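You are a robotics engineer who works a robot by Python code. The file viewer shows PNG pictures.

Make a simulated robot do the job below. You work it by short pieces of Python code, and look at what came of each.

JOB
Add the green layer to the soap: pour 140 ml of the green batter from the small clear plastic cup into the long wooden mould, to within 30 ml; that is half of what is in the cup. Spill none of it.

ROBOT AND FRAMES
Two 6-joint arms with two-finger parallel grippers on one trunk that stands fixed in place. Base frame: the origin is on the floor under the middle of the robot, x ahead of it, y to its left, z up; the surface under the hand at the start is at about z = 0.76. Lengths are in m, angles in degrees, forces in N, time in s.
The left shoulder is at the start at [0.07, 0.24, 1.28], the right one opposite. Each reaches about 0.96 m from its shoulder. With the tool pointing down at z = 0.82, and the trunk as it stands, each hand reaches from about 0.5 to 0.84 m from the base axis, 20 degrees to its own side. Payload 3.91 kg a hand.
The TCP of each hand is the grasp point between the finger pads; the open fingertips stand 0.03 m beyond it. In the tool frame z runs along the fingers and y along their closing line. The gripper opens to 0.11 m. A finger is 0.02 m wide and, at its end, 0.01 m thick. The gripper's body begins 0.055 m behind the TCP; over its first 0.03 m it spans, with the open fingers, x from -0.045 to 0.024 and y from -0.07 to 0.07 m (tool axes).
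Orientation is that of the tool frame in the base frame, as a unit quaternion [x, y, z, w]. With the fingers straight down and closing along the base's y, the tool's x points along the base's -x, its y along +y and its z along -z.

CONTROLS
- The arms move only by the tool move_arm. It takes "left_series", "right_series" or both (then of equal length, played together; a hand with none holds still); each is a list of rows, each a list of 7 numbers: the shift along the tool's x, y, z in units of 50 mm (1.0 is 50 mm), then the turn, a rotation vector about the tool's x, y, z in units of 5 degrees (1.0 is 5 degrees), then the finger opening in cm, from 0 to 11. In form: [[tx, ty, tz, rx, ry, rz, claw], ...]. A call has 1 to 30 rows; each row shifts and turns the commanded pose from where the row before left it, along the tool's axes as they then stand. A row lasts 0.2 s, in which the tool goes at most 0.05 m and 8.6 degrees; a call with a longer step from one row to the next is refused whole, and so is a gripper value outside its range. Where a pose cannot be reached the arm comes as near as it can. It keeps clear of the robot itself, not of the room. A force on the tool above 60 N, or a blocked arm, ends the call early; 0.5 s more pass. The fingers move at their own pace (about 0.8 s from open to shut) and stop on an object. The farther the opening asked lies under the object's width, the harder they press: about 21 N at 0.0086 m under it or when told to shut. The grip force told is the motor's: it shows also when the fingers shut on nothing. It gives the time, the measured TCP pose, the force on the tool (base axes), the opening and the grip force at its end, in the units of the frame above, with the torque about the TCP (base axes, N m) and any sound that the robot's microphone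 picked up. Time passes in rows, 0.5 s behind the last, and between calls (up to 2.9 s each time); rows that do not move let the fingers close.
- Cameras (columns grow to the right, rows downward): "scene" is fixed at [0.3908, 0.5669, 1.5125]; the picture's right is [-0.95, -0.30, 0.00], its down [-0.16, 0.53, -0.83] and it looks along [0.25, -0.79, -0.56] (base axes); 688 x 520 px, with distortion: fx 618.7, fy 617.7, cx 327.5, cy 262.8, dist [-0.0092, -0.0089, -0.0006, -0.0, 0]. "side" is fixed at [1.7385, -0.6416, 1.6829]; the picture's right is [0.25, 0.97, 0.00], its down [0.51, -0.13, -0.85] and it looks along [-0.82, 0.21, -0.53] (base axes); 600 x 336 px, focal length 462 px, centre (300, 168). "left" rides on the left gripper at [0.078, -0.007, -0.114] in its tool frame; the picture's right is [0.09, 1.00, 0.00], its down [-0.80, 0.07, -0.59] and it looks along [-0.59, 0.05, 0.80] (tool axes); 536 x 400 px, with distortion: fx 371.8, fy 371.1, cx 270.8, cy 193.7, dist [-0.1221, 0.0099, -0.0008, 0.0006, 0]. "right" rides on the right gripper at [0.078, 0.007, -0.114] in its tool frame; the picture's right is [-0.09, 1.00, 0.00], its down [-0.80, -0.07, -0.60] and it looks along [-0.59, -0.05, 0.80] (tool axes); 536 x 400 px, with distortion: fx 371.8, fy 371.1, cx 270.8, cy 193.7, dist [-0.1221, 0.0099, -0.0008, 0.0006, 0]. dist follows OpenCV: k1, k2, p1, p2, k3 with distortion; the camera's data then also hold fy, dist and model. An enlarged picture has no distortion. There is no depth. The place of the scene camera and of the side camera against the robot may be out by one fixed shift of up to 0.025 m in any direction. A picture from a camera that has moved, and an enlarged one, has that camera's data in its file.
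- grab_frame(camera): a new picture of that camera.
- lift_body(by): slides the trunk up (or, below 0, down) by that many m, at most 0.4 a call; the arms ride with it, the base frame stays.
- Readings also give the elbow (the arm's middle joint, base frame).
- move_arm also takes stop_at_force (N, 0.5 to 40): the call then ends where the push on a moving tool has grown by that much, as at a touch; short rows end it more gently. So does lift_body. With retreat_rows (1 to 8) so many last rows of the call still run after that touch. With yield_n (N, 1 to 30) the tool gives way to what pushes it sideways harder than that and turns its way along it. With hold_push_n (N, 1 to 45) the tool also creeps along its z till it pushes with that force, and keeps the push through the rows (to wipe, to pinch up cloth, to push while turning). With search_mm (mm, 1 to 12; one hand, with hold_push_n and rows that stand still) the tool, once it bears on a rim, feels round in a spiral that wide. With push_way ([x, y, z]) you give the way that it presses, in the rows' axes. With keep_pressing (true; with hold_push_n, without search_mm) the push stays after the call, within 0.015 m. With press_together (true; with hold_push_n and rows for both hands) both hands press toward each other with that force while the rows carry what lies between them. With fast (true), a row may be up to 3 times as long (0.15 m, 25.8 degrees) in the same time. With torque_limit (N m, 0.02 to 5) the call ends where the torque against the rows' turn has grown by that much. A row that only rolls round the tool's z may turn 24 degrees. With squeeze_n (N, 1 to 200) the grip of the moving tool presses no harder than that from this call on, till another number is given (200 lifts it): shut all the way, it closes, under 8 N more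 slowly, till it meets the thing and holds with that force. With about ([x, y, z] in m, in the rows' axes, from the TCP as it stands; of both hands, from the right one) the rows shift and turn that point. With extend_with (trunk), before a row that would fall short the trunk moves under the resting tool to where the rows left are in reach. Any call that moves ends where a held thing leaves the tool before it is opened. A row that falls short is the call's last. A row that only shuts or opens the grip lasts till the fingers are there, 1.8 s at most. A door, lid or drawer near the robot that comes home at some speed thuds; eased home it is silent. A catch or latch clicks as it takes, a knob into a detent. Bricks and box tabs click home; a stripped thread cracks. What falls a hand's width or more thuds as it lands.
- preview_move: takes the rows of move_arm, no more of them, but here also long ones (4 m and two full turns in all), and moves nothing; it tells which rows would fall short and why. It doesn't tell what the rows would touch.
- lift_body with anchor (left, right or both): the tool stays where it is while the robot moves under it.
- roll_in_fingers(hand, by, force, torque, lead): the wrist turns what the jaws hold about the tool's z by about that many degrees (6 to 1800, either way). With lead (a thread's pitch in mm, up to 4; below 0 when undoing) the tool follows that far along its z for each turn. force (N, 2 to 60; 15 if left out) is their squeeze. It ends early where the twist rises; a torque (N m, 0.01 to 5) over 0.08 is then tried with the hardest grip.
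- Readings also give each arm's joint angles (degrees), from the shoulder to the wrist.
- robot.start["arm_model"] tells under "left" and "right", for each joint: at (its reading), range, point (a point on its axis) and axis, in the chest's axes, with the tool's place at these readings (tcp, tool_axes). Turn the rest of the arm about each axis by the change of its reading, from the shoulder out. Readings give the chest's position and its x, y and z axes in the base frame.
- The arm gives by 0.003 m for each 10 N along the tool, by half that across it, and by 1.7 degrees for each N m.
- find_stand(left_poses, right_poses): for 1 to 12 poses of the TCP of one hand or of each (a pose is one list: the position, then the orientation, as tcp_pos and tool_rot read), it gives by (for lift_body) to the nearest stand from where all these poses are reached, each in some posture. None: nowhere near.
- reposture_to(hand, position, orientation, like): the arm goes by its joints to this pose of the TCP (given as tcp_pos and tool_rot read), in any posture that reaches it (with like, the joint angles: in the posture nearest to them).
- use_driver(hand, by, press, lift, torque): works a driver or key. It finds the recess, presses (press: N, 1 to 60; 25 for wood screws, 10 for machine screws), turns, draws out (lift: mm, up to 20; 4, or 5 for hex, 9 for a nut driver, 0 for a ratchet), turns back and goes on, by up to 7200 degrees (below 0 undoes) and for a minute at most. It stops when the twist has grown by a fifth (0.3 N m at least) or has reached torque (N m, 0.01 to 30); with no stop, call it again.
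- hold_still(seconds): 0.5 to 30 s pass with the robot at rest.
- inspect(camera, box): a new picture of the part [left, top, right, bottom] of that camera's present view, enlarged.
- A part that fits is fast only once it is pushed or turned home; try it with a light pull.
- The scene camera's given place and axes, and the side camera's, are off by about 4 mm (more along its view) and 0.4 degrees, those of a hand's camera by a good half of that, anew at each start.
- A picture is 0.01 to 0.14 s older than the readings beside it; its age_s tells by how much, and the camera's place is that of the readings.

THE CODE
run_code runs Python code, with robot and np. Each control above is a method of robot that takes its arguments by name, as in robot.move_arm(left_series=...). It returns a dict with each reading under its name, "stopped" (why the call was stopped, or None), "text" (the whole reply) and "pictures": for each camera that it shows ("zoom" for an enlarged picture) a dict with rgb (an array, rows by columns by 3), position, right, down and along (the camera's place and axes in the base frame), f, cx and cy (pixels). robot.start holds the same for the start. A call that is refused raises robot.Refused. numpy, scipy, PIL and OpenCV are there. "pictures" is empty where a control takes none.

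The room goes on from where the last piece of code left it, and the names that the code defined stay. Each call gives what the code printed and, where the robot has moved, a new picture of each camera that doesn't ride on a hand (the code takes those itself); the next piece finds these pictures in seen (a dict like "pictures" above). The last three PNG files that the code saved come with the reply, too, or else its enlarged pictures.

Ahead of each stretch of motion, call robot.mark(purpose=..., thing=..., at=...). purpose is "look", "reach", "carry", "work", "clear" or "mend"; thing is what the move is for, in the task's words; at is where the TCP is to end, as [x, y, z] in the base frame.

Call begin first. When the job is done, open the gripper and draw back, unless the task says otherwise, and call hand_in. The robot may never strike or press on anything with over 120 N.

Request:
begin()

```text
The code runs in /workdir/runs/start0.
time: 0.0
left_tcp_pos: [0.7249, 0.2376, 0.9648]
left_tool_rot: [0.0, 1.0, 0.0, 0.0]
left_wrist_force: [0.3, 0.2, -0.7]
left_wrist_torque: [-0.03, -0.03, 0.03]
left_grip_width: 0.1098
left_grasp_force: 0.1
left_joint angles: [48.0, 0.1, 0.0, 67.7, 0.1, -115.5, 0.0]
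left_elbow: [0.3872, 0.2402, 1.0212]
right_tcp_pos: [0.4429, -0.5516, 1.0856]
right_tool_rot: [-0.001, 1.0, -0.001, -0.001]
right_wrist_force: [-0.3, -0.5, -0.5]
right_wrist_torque: [0.03, -0.02, -0.02]
right_grip_width: 0.11
right_grasp_force: 0.1
right_joint angles: [-6.9, 97.9, 0.0, 109.0, 95.2, -80.8, 19.0]
right_elbow: [0.0953, -0.6459, 1.3351]
trunk travel left (down, up): [-0.775, 0.165]
chest position: [0.0043, -0.0018, 1.2792]
chest axes: [[1.0, 0.0, -0.003], [0.0, 1.0, 0.0015], [0.003, -0.0015, 1.0]]
at 0 s; pictures: scene, side
```

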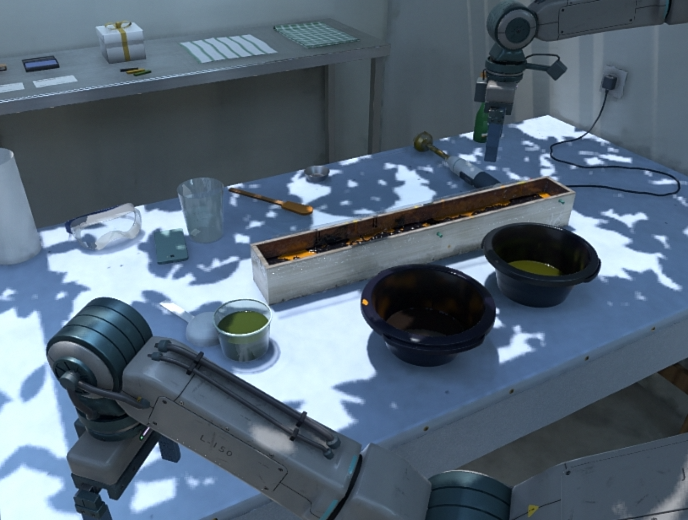

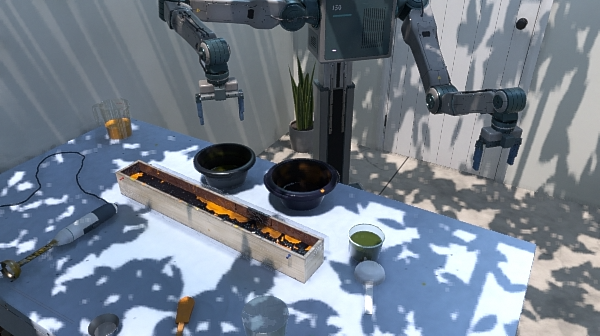

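```python
from PIL import Image
import json
print(robot.start.keys())
for k,v in robot.start['pictures'].items():
    print(k,{a:b for a,b in v.items() if a!='rgb'})
print(robot.start['arm_model'])
def save(p,n):
    Image.fromarray(np.asarray(p['rgb']).astype(np.uint8)).save(n)
z1=robot.inspect(camera='scene',box=[180,275,300,375])['pictures']['zoom']
z2=robot.inspect(camera='side',box=[320,210,420,320])['pictures']['zoom']
z3=robot.inspect(camera='scene',box=[230,160,590,320])['pictures']['zoom']
for i,z in enumerate([z1,z2,z3]):
    print({a:b for a,b in z.items() if a!='rgb'}, z['rgb'].shape); save(z,f'z{i}.png')
```

```text
dict_keys(['stopped', 'text', 'time', 'left_tcp_pos', 'left_tool_rot', 'left_wrist_force', 'left_wrist_torque', 'left_grip_width', 'left_grasp_force', 'left_joint angles', 'left_elbow', 'right_tcp_pos', 'right_tool_rot', 'right_wrist_force', 'right_wrist_torque', 'right_grip_width', 'right_grasp_force', 'right_joint angles', 'right_elbow', 'trunk travel left (down, up)', 'chest position', 'chest axes', 'pictures', 'arm_model'])
scene {'position': array([0.3908, 0.5669, 1.5125]), 'right': array([-0.9549, -0.2968,  0.    ]), 'down': array([-0.1648,  0.5303, -0.8316]), 'along': array([ 0.2468, -0.7941, -0.5553]), 'f': 618.7, 'cx': 327.5, 'cy': 262.8, 'fy': 617.7, 'dist': array([-0.0092, -0.0089, -0.0006, -0.    ,  0.    ]), 'model': 'radial', 'age_s': 0.113}
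right {'position': array([ 0.3662, -0.5455,  1.1995]), 'right': array([8.710e-02, 9.962e-01, 1.000e-04]), 'down': array([ 0.8014, -0.0701,  0.594 ]), 'along': array([ 0.5917, -0.0516, -0.8045]), 'f': 371.8, 'cx': 270.8, 'cy': 193.7, 'fy': 371.1, 'dist': array([-0.1221,  0.0099, -0.0008,  0.0006,  0.    ]), 'model': 'radial', 'age_s': 0.11}
left {'position': array([0.6474, 0.2329, 1.0808]), 'right': array([-8.730e-02,  9.962e-01, -4.000e-04]), 'down': array([0.8003, 0.0703, 0.5954]), 'along': array([ 0.5932,  0.0517, -0.8034]), 'f': 371.8, 'cx': 270.8, 'cy': 193.7, 'fy': 371.1, 'dist': array([-0.1221,  0.0099, -0.0008,  0.0006,  0.    ]), 'model': 'radial', 'age_s': 0.108}
side {'position': array([ 1.7385, -0.6416,  1.6829]), 'right': array([0.252 , 0.9677, 0.    ]), 'down': array([ 0.5109, -0.133 , -0.8493]), 'along': array([-0.8219,  0.214 , -0.528 ]), 'f': 461.6, 'cx': 300.0, 'cy': 168.0, 'age_s': 0.101}
{'left': {'at': [48.03, 0.06, 0.0, 67.67, 0.08, -115.5, -0.01], 'range': [[-66.0, 170.0], [-23.0, 147.0], [0.0, 0.0], [2.0, 144.0], [-164.0, 164.0], [-115.0, 115.0], [-172.0, 172.0]], 'point': [[0.0662, 0.1678, 0.0006], [0.0662, 0.242, 0.0005], [0.1579, 0.242, -0.0815], [0.3852, 0.242, -0.2578], [0.4975, 0.2421, -0.2256], [0.7178, 0.2424, -0.1187], [0.7181, 0.2423, -0.1737]], 'axis': [[0.0, -1.0, 0.0015], [0.6665, 0.0011, 0.7455], [0.0, 0.0, 0.0], [0.0008, -1.0, 0.0008], [-0.8998, -0.0011, -0.4364], [0.0002, -1.0, 0.002], [-0.0064, 0.002, 1.0]], 'slides': [False, False, False, False, False, False, False], 'tcp': [0.719, 0.242, -0.3087], 'tool_axes': [[-1.0, 0.0, -0.0064], [0.0, 1.0, -0.002], [0.0064, -0.002, -1.0]]}, 'right': {'at': [-6.94, 97.94, 0.0, 108.95, 95.17, -80.76, 19.02], 'range': [[-66.0, 170.0], [-23.0, 147.0], [0.0, 0.0], [2.0, 144.0], [-164.0, 164.0], [-115.0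, 115.0], [-172.0, 172.0]], 'point': [[0.0662, -0.1638, 0.0011], [0.0662, -0.238, 0.0013], [0.0682, -0.3598, 0.0183], [0.0927, -0.644, 0.0558], [0.207, -0.6257, 0.0396], [0.4357, -0.547, 0.0012], [0.4359, -0.5472, -0.0538]], 'axis': [[0.0, -1.0, 0.0015], [-0.993, 0.0002, 0.1179], [0.0, 0.0, 0.0], [0.1168, 0.1396, 0.9833], [0.9339, 0.3214, -0.1566], [0.326, -0.9454, 0.0038], [0.0051, -0.0023, -1.0]], 'slides': [False, False, False, False, False, False, False], 'tcp': [0.4366, -0.5475, -0.1888], 'tool_axes': [[-1.0, -0.0001, -0.0051], [-0.0001, 1.0, -0.0023], [0.0051, -0.0023, -1.0]]}}
{'position': array([0.3908, 0.5669, 1.5125]), 'right': array([-0.9549, -0.2968,  0.    ]), 'down': array([-0.1648,  0.5303, -0.8316]), 'along': array([ 0.2468, -0.7941, -0.5553]), 'f': 3182.2, 'cx': 794.4, 'cy': -62.8, 'age_s': 0.113} (516, 688, 3)
{'position': array([ 1.7385, -0.6416,  1.6829]), 'right': array([0.252 , 0.9677, 0.    ]), 'down': array([ 0.5109, -0.133 , -0.8493]), 'along': array([-0.8219,  0.214 , -0.528 ]), 'f': 1409.9, 'cx': 86.2, 'cy': -128.3, 'age_s': 0.101} (336, 600, 3)
{'position': array([0.3908, 0.5669, 1.5125]), 'right': array([-0.9549, -0.2968,  0.    ]), 'down': array([-0.1648,  0.5303, -0.8316]), 'along': array([ 0.2468, -0.7941, -0.5553]), 'f': 1180.5, 'cx': 186.0, 'cy': 301.5, 'age_s': 0.113} (516, 688, 3)
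at 0 s; pictures: z0.png, z1.png, z2.png
```

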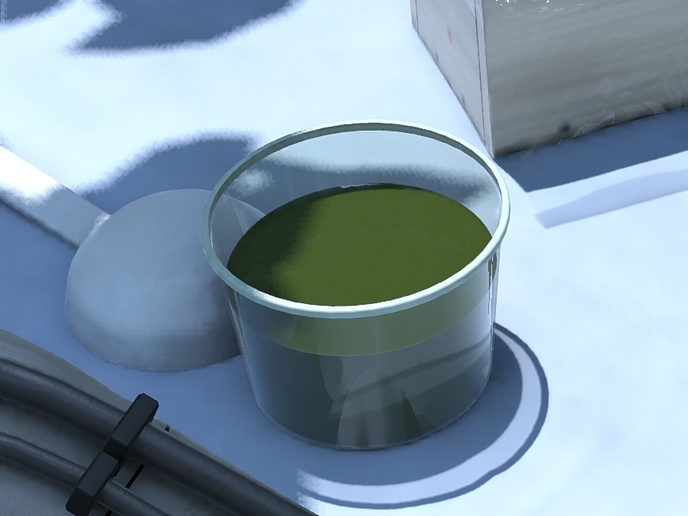

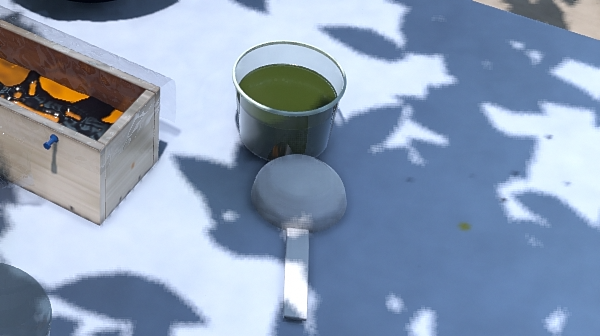

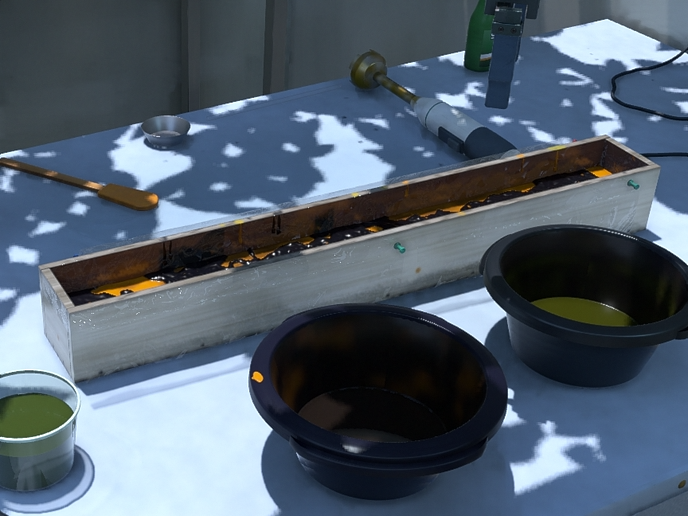

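```python
z4=robot.inspect(camera='side',box=[100,140,340,300])['pictures']['zoom']
L0=robot.grab_frame(camera='left')['pictures']['left']
R0=robot.grab_frame(camera='right')['pictures']['right']
for i,z in enumerate([z4,L0,R0]):
    print({a:b for a,b in z.items() if a!='rgb'}, z['rgb'].shape); save(z,f'z{i}.png')
```

```text
{'position': array([ 1.7385, -0.6416,  1.6829]), 'right': array([0.252 , 0.9677, 0.    ]), 'down': array([ 0.5109, -0.133 , -0.8493]), 'along': array([-0.8219,  0.214 , -0.528 ]), 'f': 969.3, 'cx': 468.0, 'cy': 58.8, 'age_s': 0.101} (336, 600, 3)
{'position': array([0.6474, 0.2329, 1.0808]), 'right': array([-8.730e-02,  9.962e-01, -4.000e-04]), 'down': array([0.8003, 0.0703, 0.5954]), 'along': array([ 0.5932,  0.0517, -0.8034]), 'f': 371.8, 'cx': 270.8, 'cy': 193.7, 'fy': 371.1, 'dist': array([-0.1221,  0.0099, -0.0008,  0.0006,  0.    ]), 'model': 'radial', 'age_s': 0.108} (400, 536, 3)
{'position': array([ 0.3662, -0.5455,  1.1995]), 'right': array([8.710e-02, 9.962e-01, 1.000e-04]), 'down': array([ 0.8014, -0.0701,  0.594 ]), 'along': array([ 0.5917, -0.0516, -0.8045]), 'f': 371.8, 'cx': 270.8, 'cy': 193.7, 'fy': 371.1, 'dist': array([-0.1221,  0.0099, -0.0008,  0.0006,  0.    ]), 'model': 'radial', 'age_s': 0.11} (400, 536, 3)
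at 0 s; pictures: z0.png, z1.png, z2.png
```

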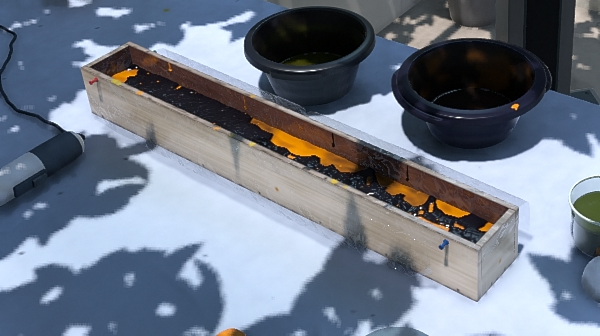

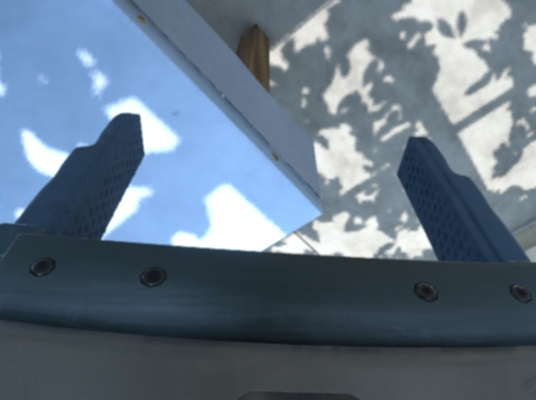

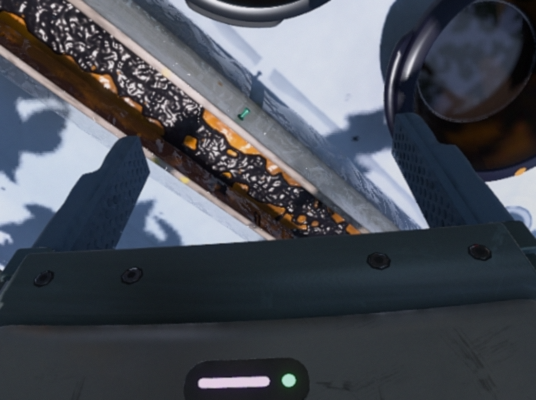

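```python
import cv2
def ray(p,u,v):
    fy=p.get('fy',p['f'])
    if 'dist' in p:
        K=np.array([[p['f'],0,p['cx']],[0,fy,p['cy']],[0,0,1.]])
        x,y=cv2.undistortPoints(np.array([[[u,v]]],float),K,np.array(p['dist'],float))[0,0]
    else:
        x=(u-p['cx'])/p['f'];y=(v-p['cy'])/fy
    d=x*np.array(p['right'])+y*np.array(p['down'])+np.array(p['along'])
    return np.array(p['position']),d/np.linalg.norm(d)
def proj(p,P):
    P=np.atleast_2d(P)-np.array(p['position'])
    A=np.array([p['right'],p['down'],p['along']]).T
    c=np.linalg.solve(A,P.T).T
    x=c[:,0]/c[:,2];y=c[:,1]/c[:,2]
    if 'dist' in p:
        k1,k2,p1,p2,k3=p['dist'];r2=x*x+y*y;s=1+k1*r2+k2*r2*r2
        x,y=x*s+2*p1*x*y+p2*(r2+2*x*x),y*s+p1*(r2+2*y*y)+2*p2*x*y
    return np.c_[x*p['f']+p['cx'],y*p.get('fy',p['f'])+p['cy']]
def onz(p,u,v,z):
    o,d=ray(p,u,v);return o+d*(z-o[2])/d[2]
def tri(*obs):
    A=np.zeros((3,3));b=np.zeros(3);rs=[]
    for p,u,v in obs:
        o,d=ray(p,u,v);M=np.eye(3)-np.outer(d,d);A+=M;b+=M@o;rs.append((o,M))
    X=np.linalg.solve(A,b)
    return X,[np.linalg.norm(M@(X-o)) for o,M in rs]
np.set_printoptions(precision=4,suppress=True)
def zoom(c,box): return robot.inspect(camera=c,box=box)['pictures']['zoom']
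sA=zoom('scene',[230,215,350,315]); sB=zoom('scene',[490,160,600,250])
dA=zoom('side',[240,200,340,290]); dB=zoom('side',[100,145,200,205])
def mos(ps,n,scale=1):
    ims=[np.asarray(p['rgb'] if isinstance(p,dict) else p) for p in ps]
    h=max(i.shape[0] for i in ims)
    im=np.hstack([np.pad(i,((0,h-i.shape[0]),(0,0),(0,0))) for i in ims]).astype(np.uint8)
    if scale!=1: im=cv2.resize(im,None,fx=scale,fy=scale,interpolation=cv2.INTER_CUBIC)
    Image.fromarray(im).save(n)
mos([sA,sB],'z0.png');mos([dA],'z1.png',2);mos([dB],'z2.png',2)
```

```text
at 0 s; pictures: z0.png, z1.png, z2.png
```

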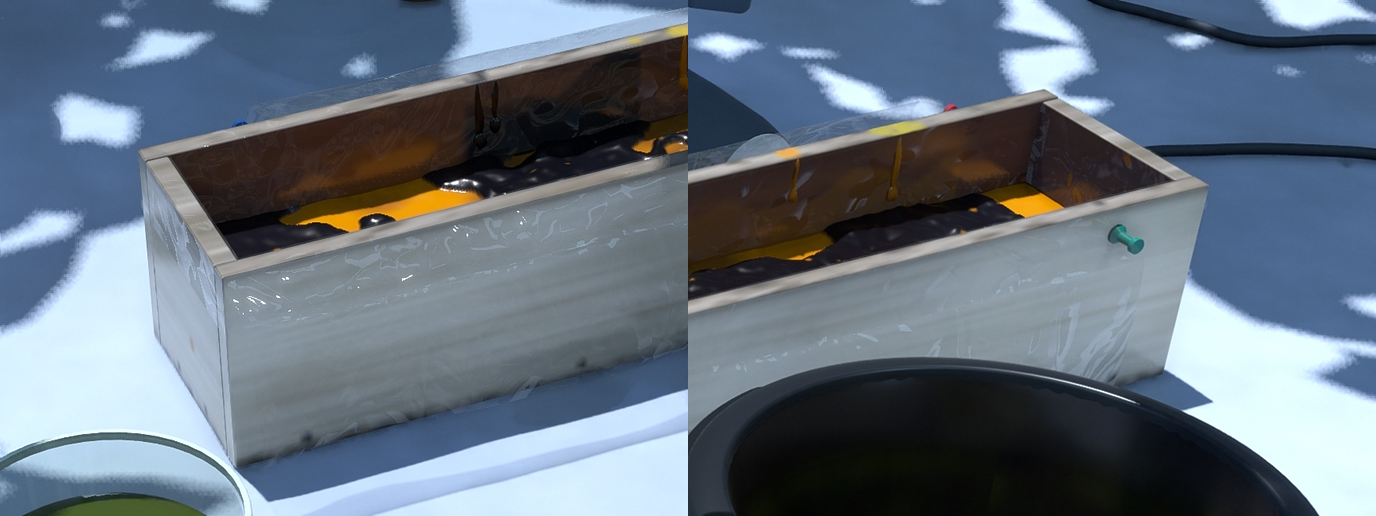

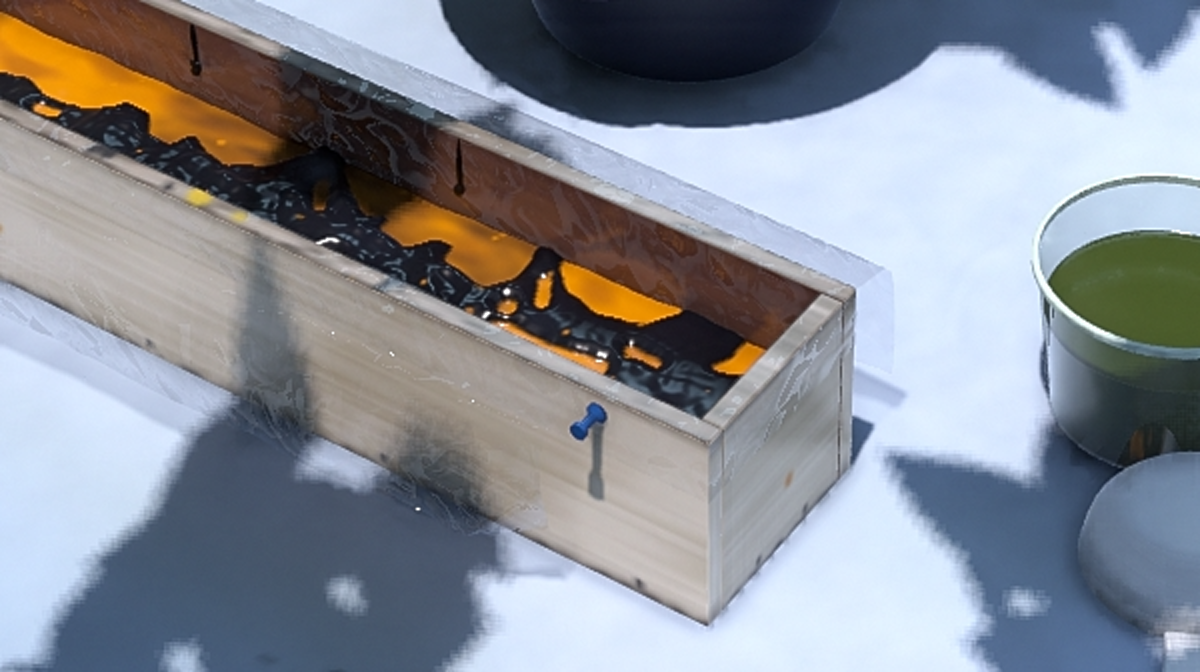

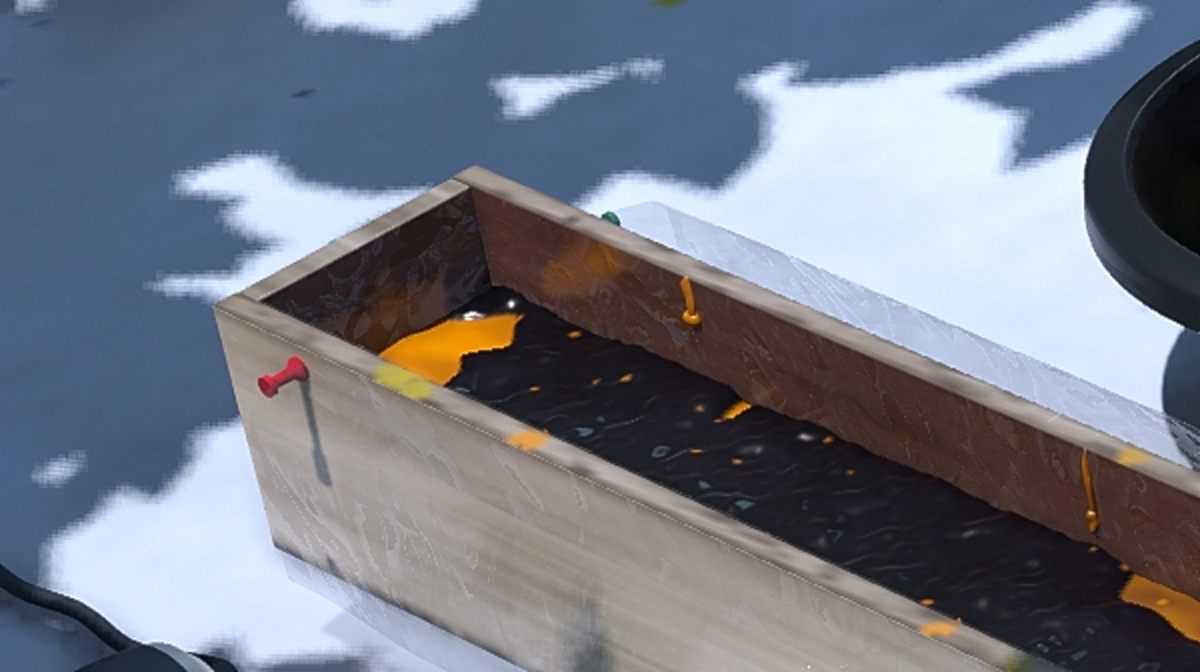

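```python
pts={'LNt':((sA,223,277),(dA,428,144)),'LFt':((sA,139,151),(dA,355.5,221.5)),'LNb':((sA,236,467),(dA,425,233.5)),'LFb':((sA,155,335),(dA,354.5,313)),
'RNt':((sB,522,186),(dB,237,82.5)),'RFt':((sB,357,89),(dB,107,152.5))}
M={}
for k,o in pts.items():
    M[k],e=tri(*o);print(k,M[k],np.round(e,4))
for a,b in [('LNt','LFt'),('RNt','RFt'),('LNt','RNt'),('LFt','RFt'),('LNt','LNb'),('LFt','LFb')]: print(a,b,np.linalg.norm(M[a]-M[b]))
cS=zoom('scene',[203,290,283,370]); cD=zoom('side',[340,218,394,270])
mos([cS],'z0.png',2);mos([cD],'z1.png',2)
print(cS['f'],cD['f'])
```

```text
LNt [ 0.7972 -0.3313  0.8412] [0.0058 0.0058]
LFt [ 0.8627 -0.4049  0.8403] [0.0058 0.0058]
LNb [ 0.7976 -0.3316  0.7517] [0.0061 0.0061]
LFb [ 0.8629 -0.4055  0.7507] [0.0061 0.0061]
RNt [ 0.2205 -0.8439  0.8409] [0.0046 0.0046]
RFt [ 0.2866 -0.9181  0.8408] [0.005 0.005]
LNt LFt 0.09854707162052767
RNt RFt 0.09935150870183077
LNt RNt 0.7716499532789268
LFt RFt 0.7715263464827312
LNt LNb 0.0895307527434623
LFt LFb 0.08966130189156965
3977.7 2982.5
at 0 s; pictures: z0.png, z1.png
```

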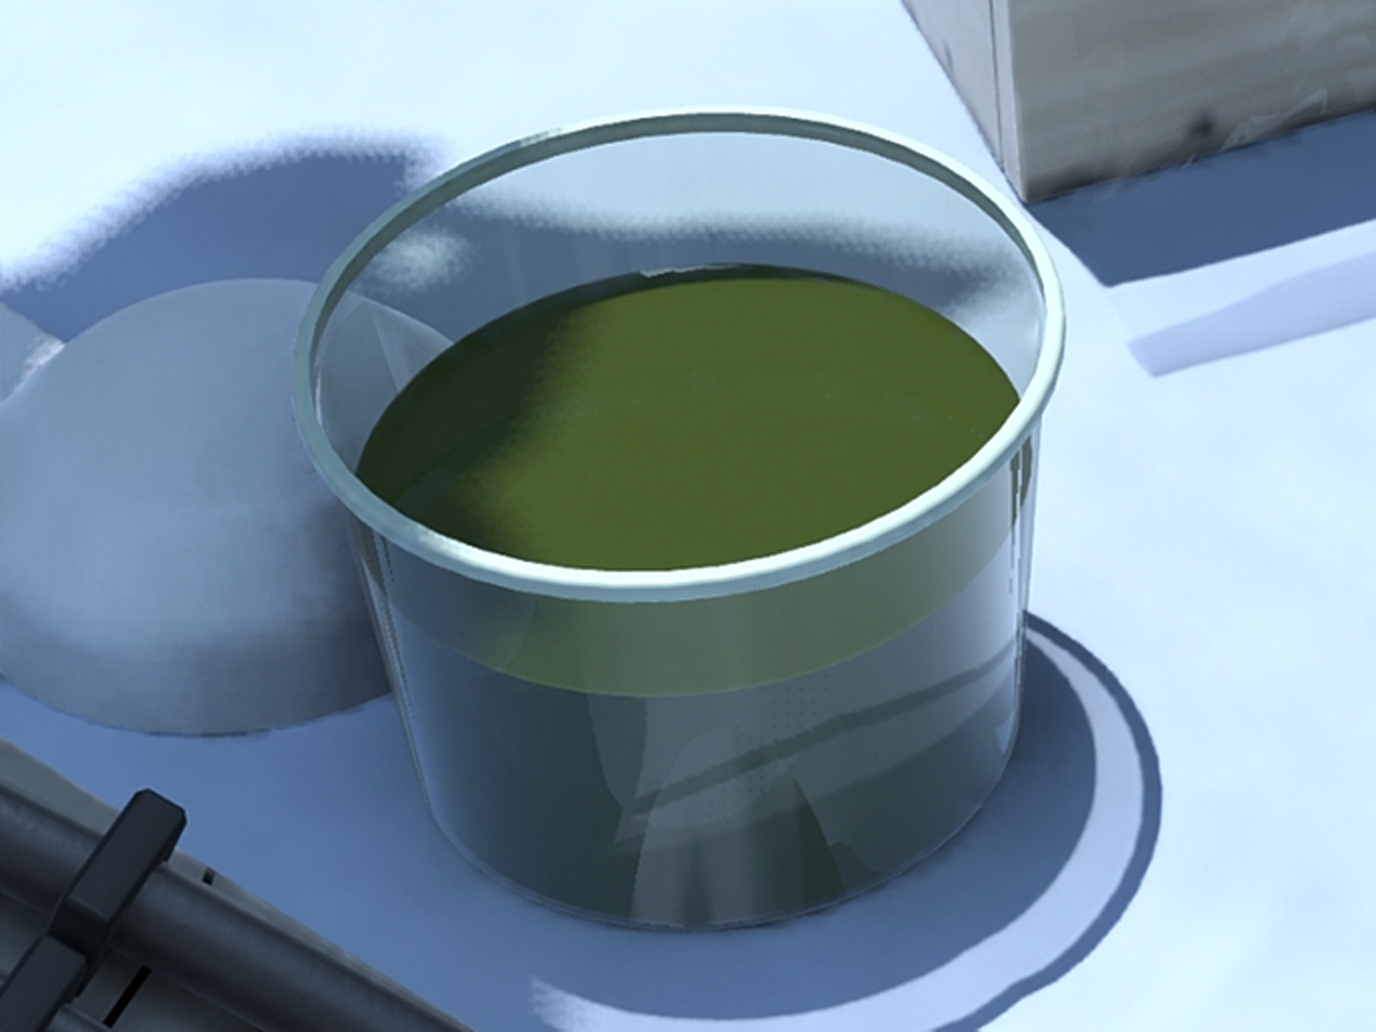

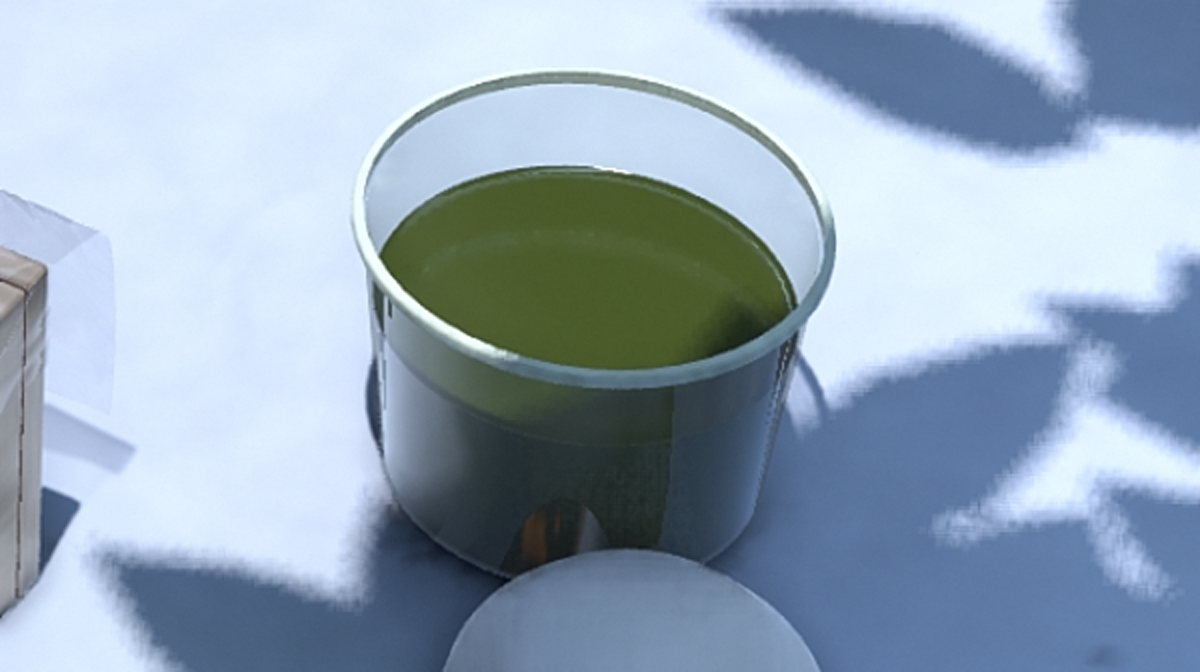

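```python
gSR=zoom('scene',[450,70,550,170]); gSL=zoom('scene',[50,410,200,520])
gDR=zoom('side',[180,70,260,135]); gDL=zoom('side',[455,115,540,180])
mos([gSR,gSL],'z0.png',1.3);mos([gDR],'z1.png',2);mos([gDL],'z2.png',2)
```

```text
at 0 s; pictures: z0.png, z1.png, z2.png
```

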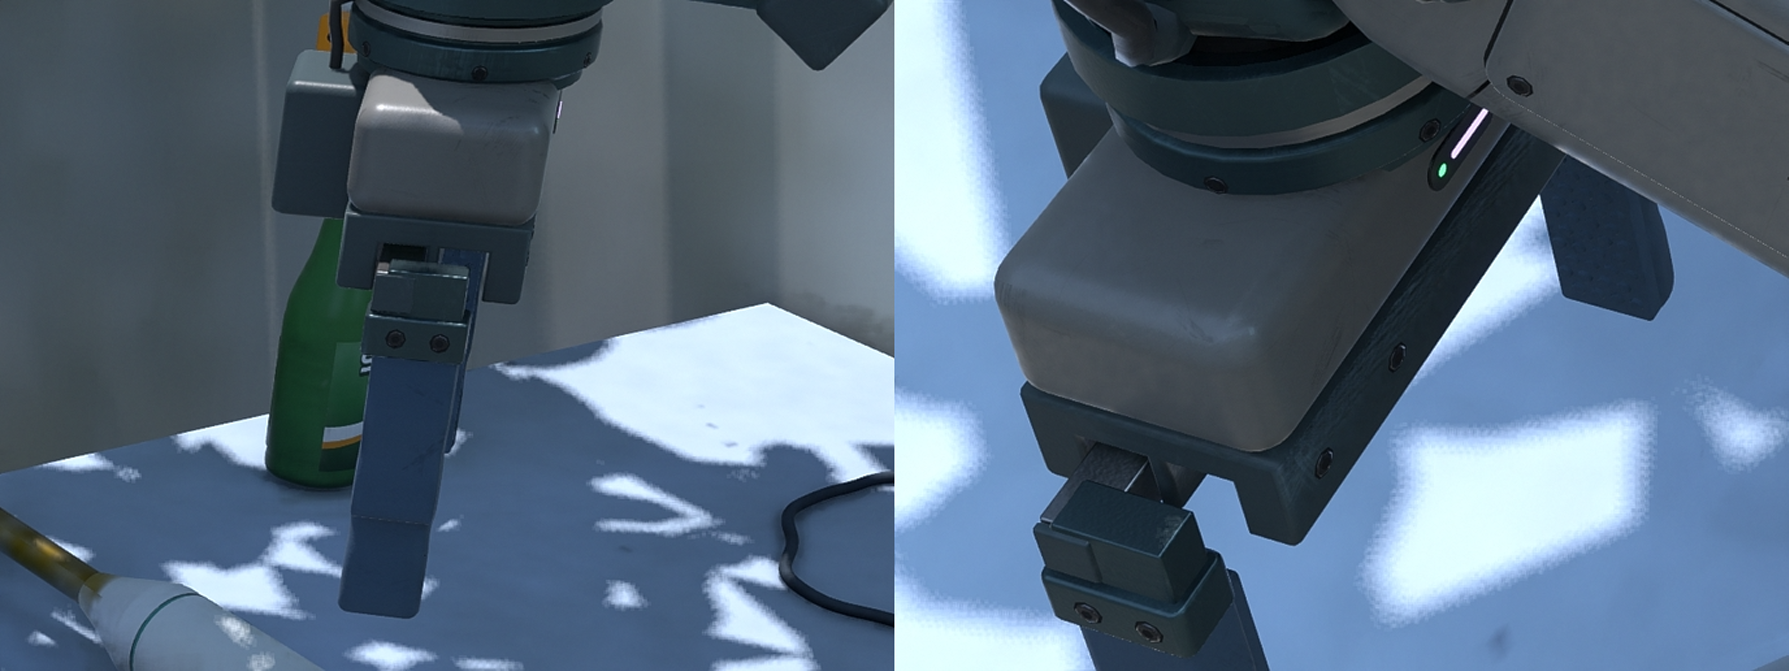

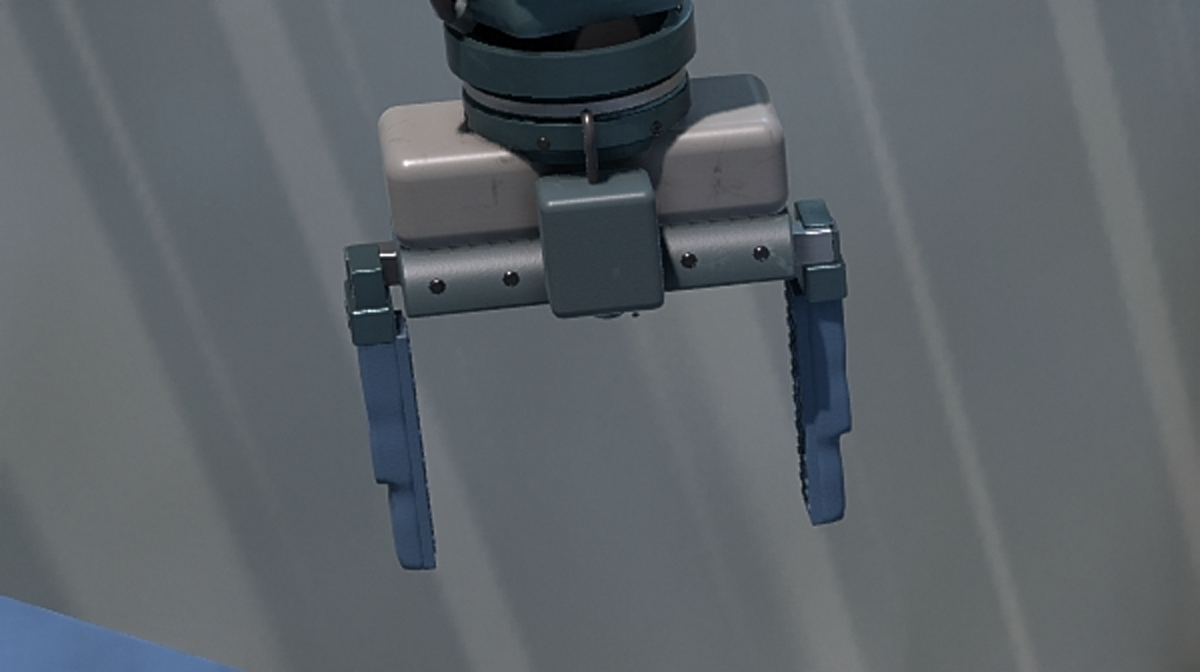

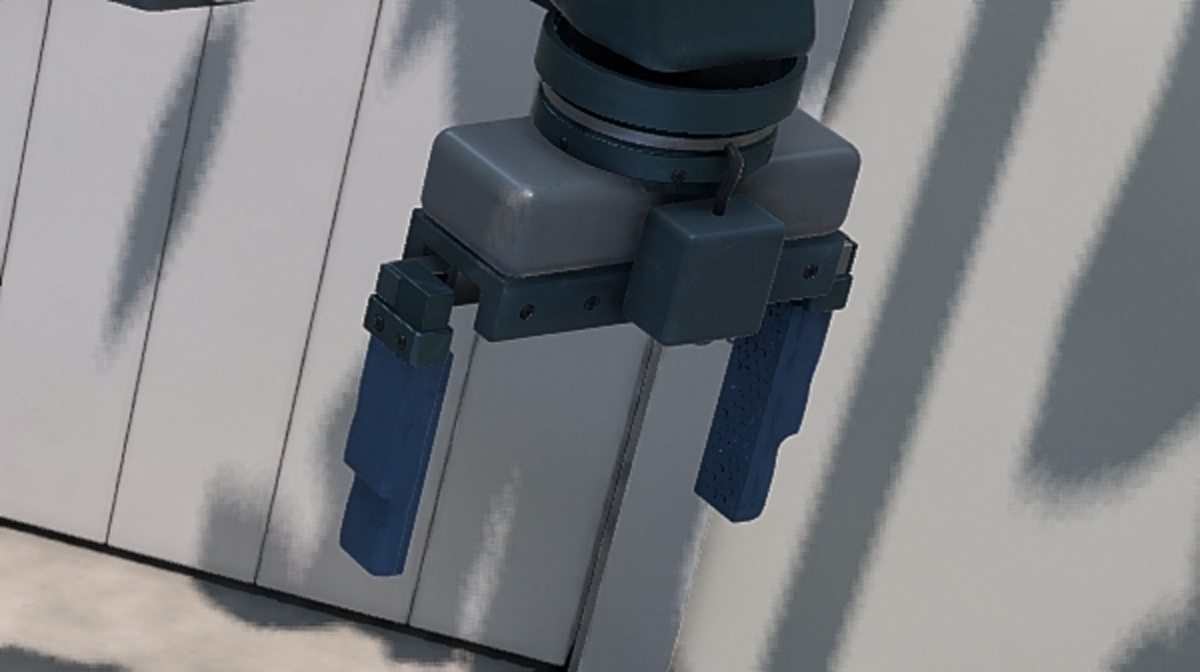

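```python
from scipy.spatial.transform import Rotation as Rot
from scipy.optimize import least_squares, brentq
S=robot.start
def toolpts(st,h,P):
    return np.array(st[h+'_tcp_pos'])+Rot.from_quat(st[h+'_tool_rot']).apply(P)
def draw(p,polys,scale=2,col=(255,0,0),cam=None):
    im=cv2.resize(np.asarray(p['rgb']).astype(np.uint8),None,fx=scale,fy=scale,interpolation=cv2.INTER_CUBIC)
    for P in polys:
        uv=(proj(cam or p,P)+0.5)*scale-0.5
        cv2.polylines(im,[np.round(uv*16).astype(np.int32)],True,col,1,cv2.LINE_AA,4)
    return im
def tips(st,h):
    w=st[h+'_grip_width']/2
    return [toolpts(st,h,[[.01,s*w,.03],[-.01,s*w,.03],[-.01,s*(w+.01),.03],[.01,s*(w+.01),.03]]) for s in(1,-1)]
mos([draw(gSR,tips(S,'right'),1.3),draw(gSL,tips(S,'left'),1.3)],'z0.png')
mos([draw(gDR,tips(S,'right'),1.5),draw(gDL,tips(S,'left'),1.5)],'z1.png')
mos([draw(L0,tips(S,'left'),1.7),draw(R0,tips(S,'right')+[np.linspace(M['LNt'],M['RNt'],50)[:35],np.linspace(M['LFt'],M['RFt'],50)[:35]],1.7)],'z2.png')
```

```text
at 0 s; pictures: z0.png, z1.png, z2.png
```

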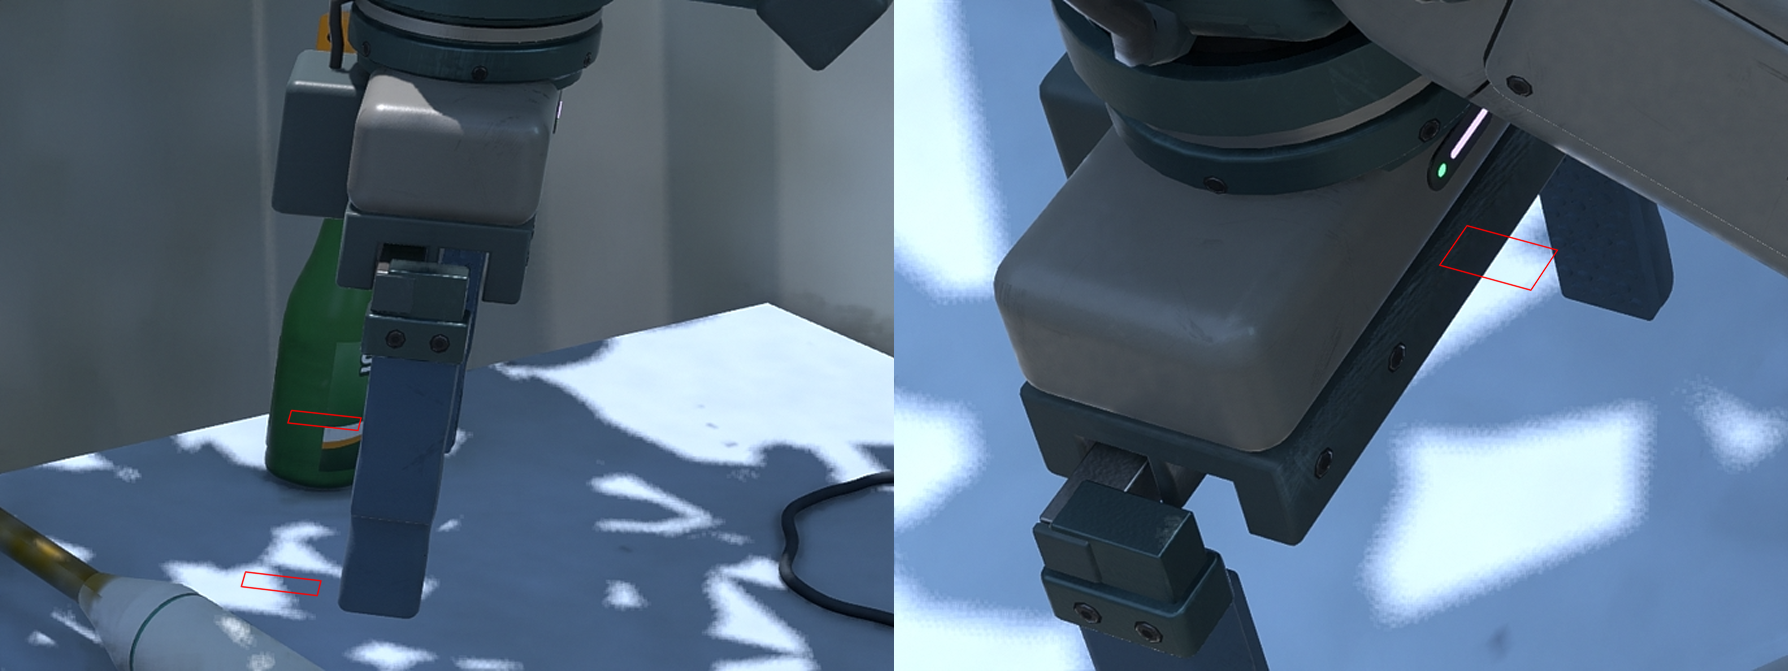

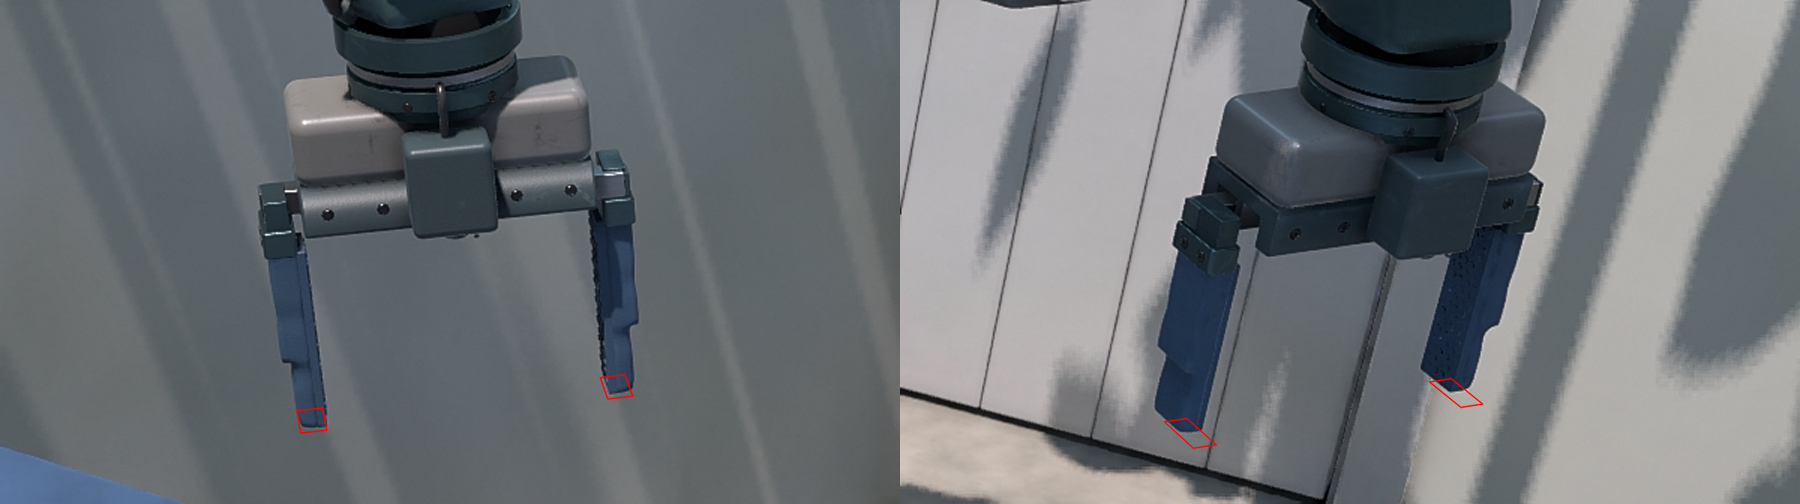

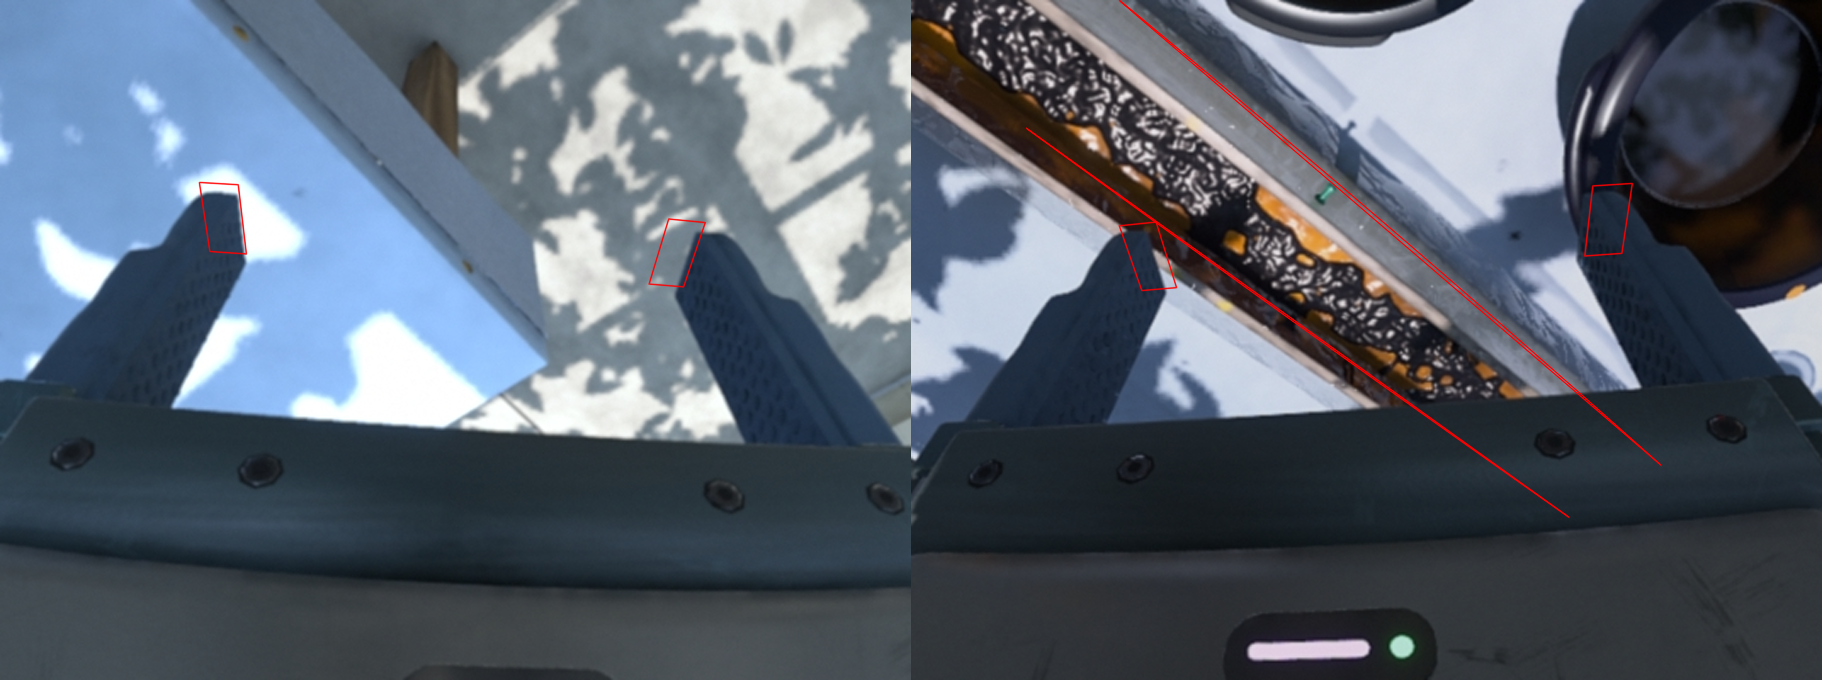

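```python
rA=zoom('right',[90,80,290,230]); rB=zoom('right',[356,90,536,225])
lA=zoom('left',[90,80,290,230]); lB=zoom('left',[260,110,460,260])
sP=zoom('scene',[350,215,480,315]); dP=zoom('side',[255,150,345,215]); dT=zoom('side',[480,220,560,270])
mos([rA,rB],'z0.png',1.7);mos([lA,lB],'z1.png',1.7);mos([sP,np.vstack([dP['rgb'],dT['rgb']])],'z2.png',1.4)
```

```text
at 0 s; pictures: z0.png, z1.png, z2.png
```

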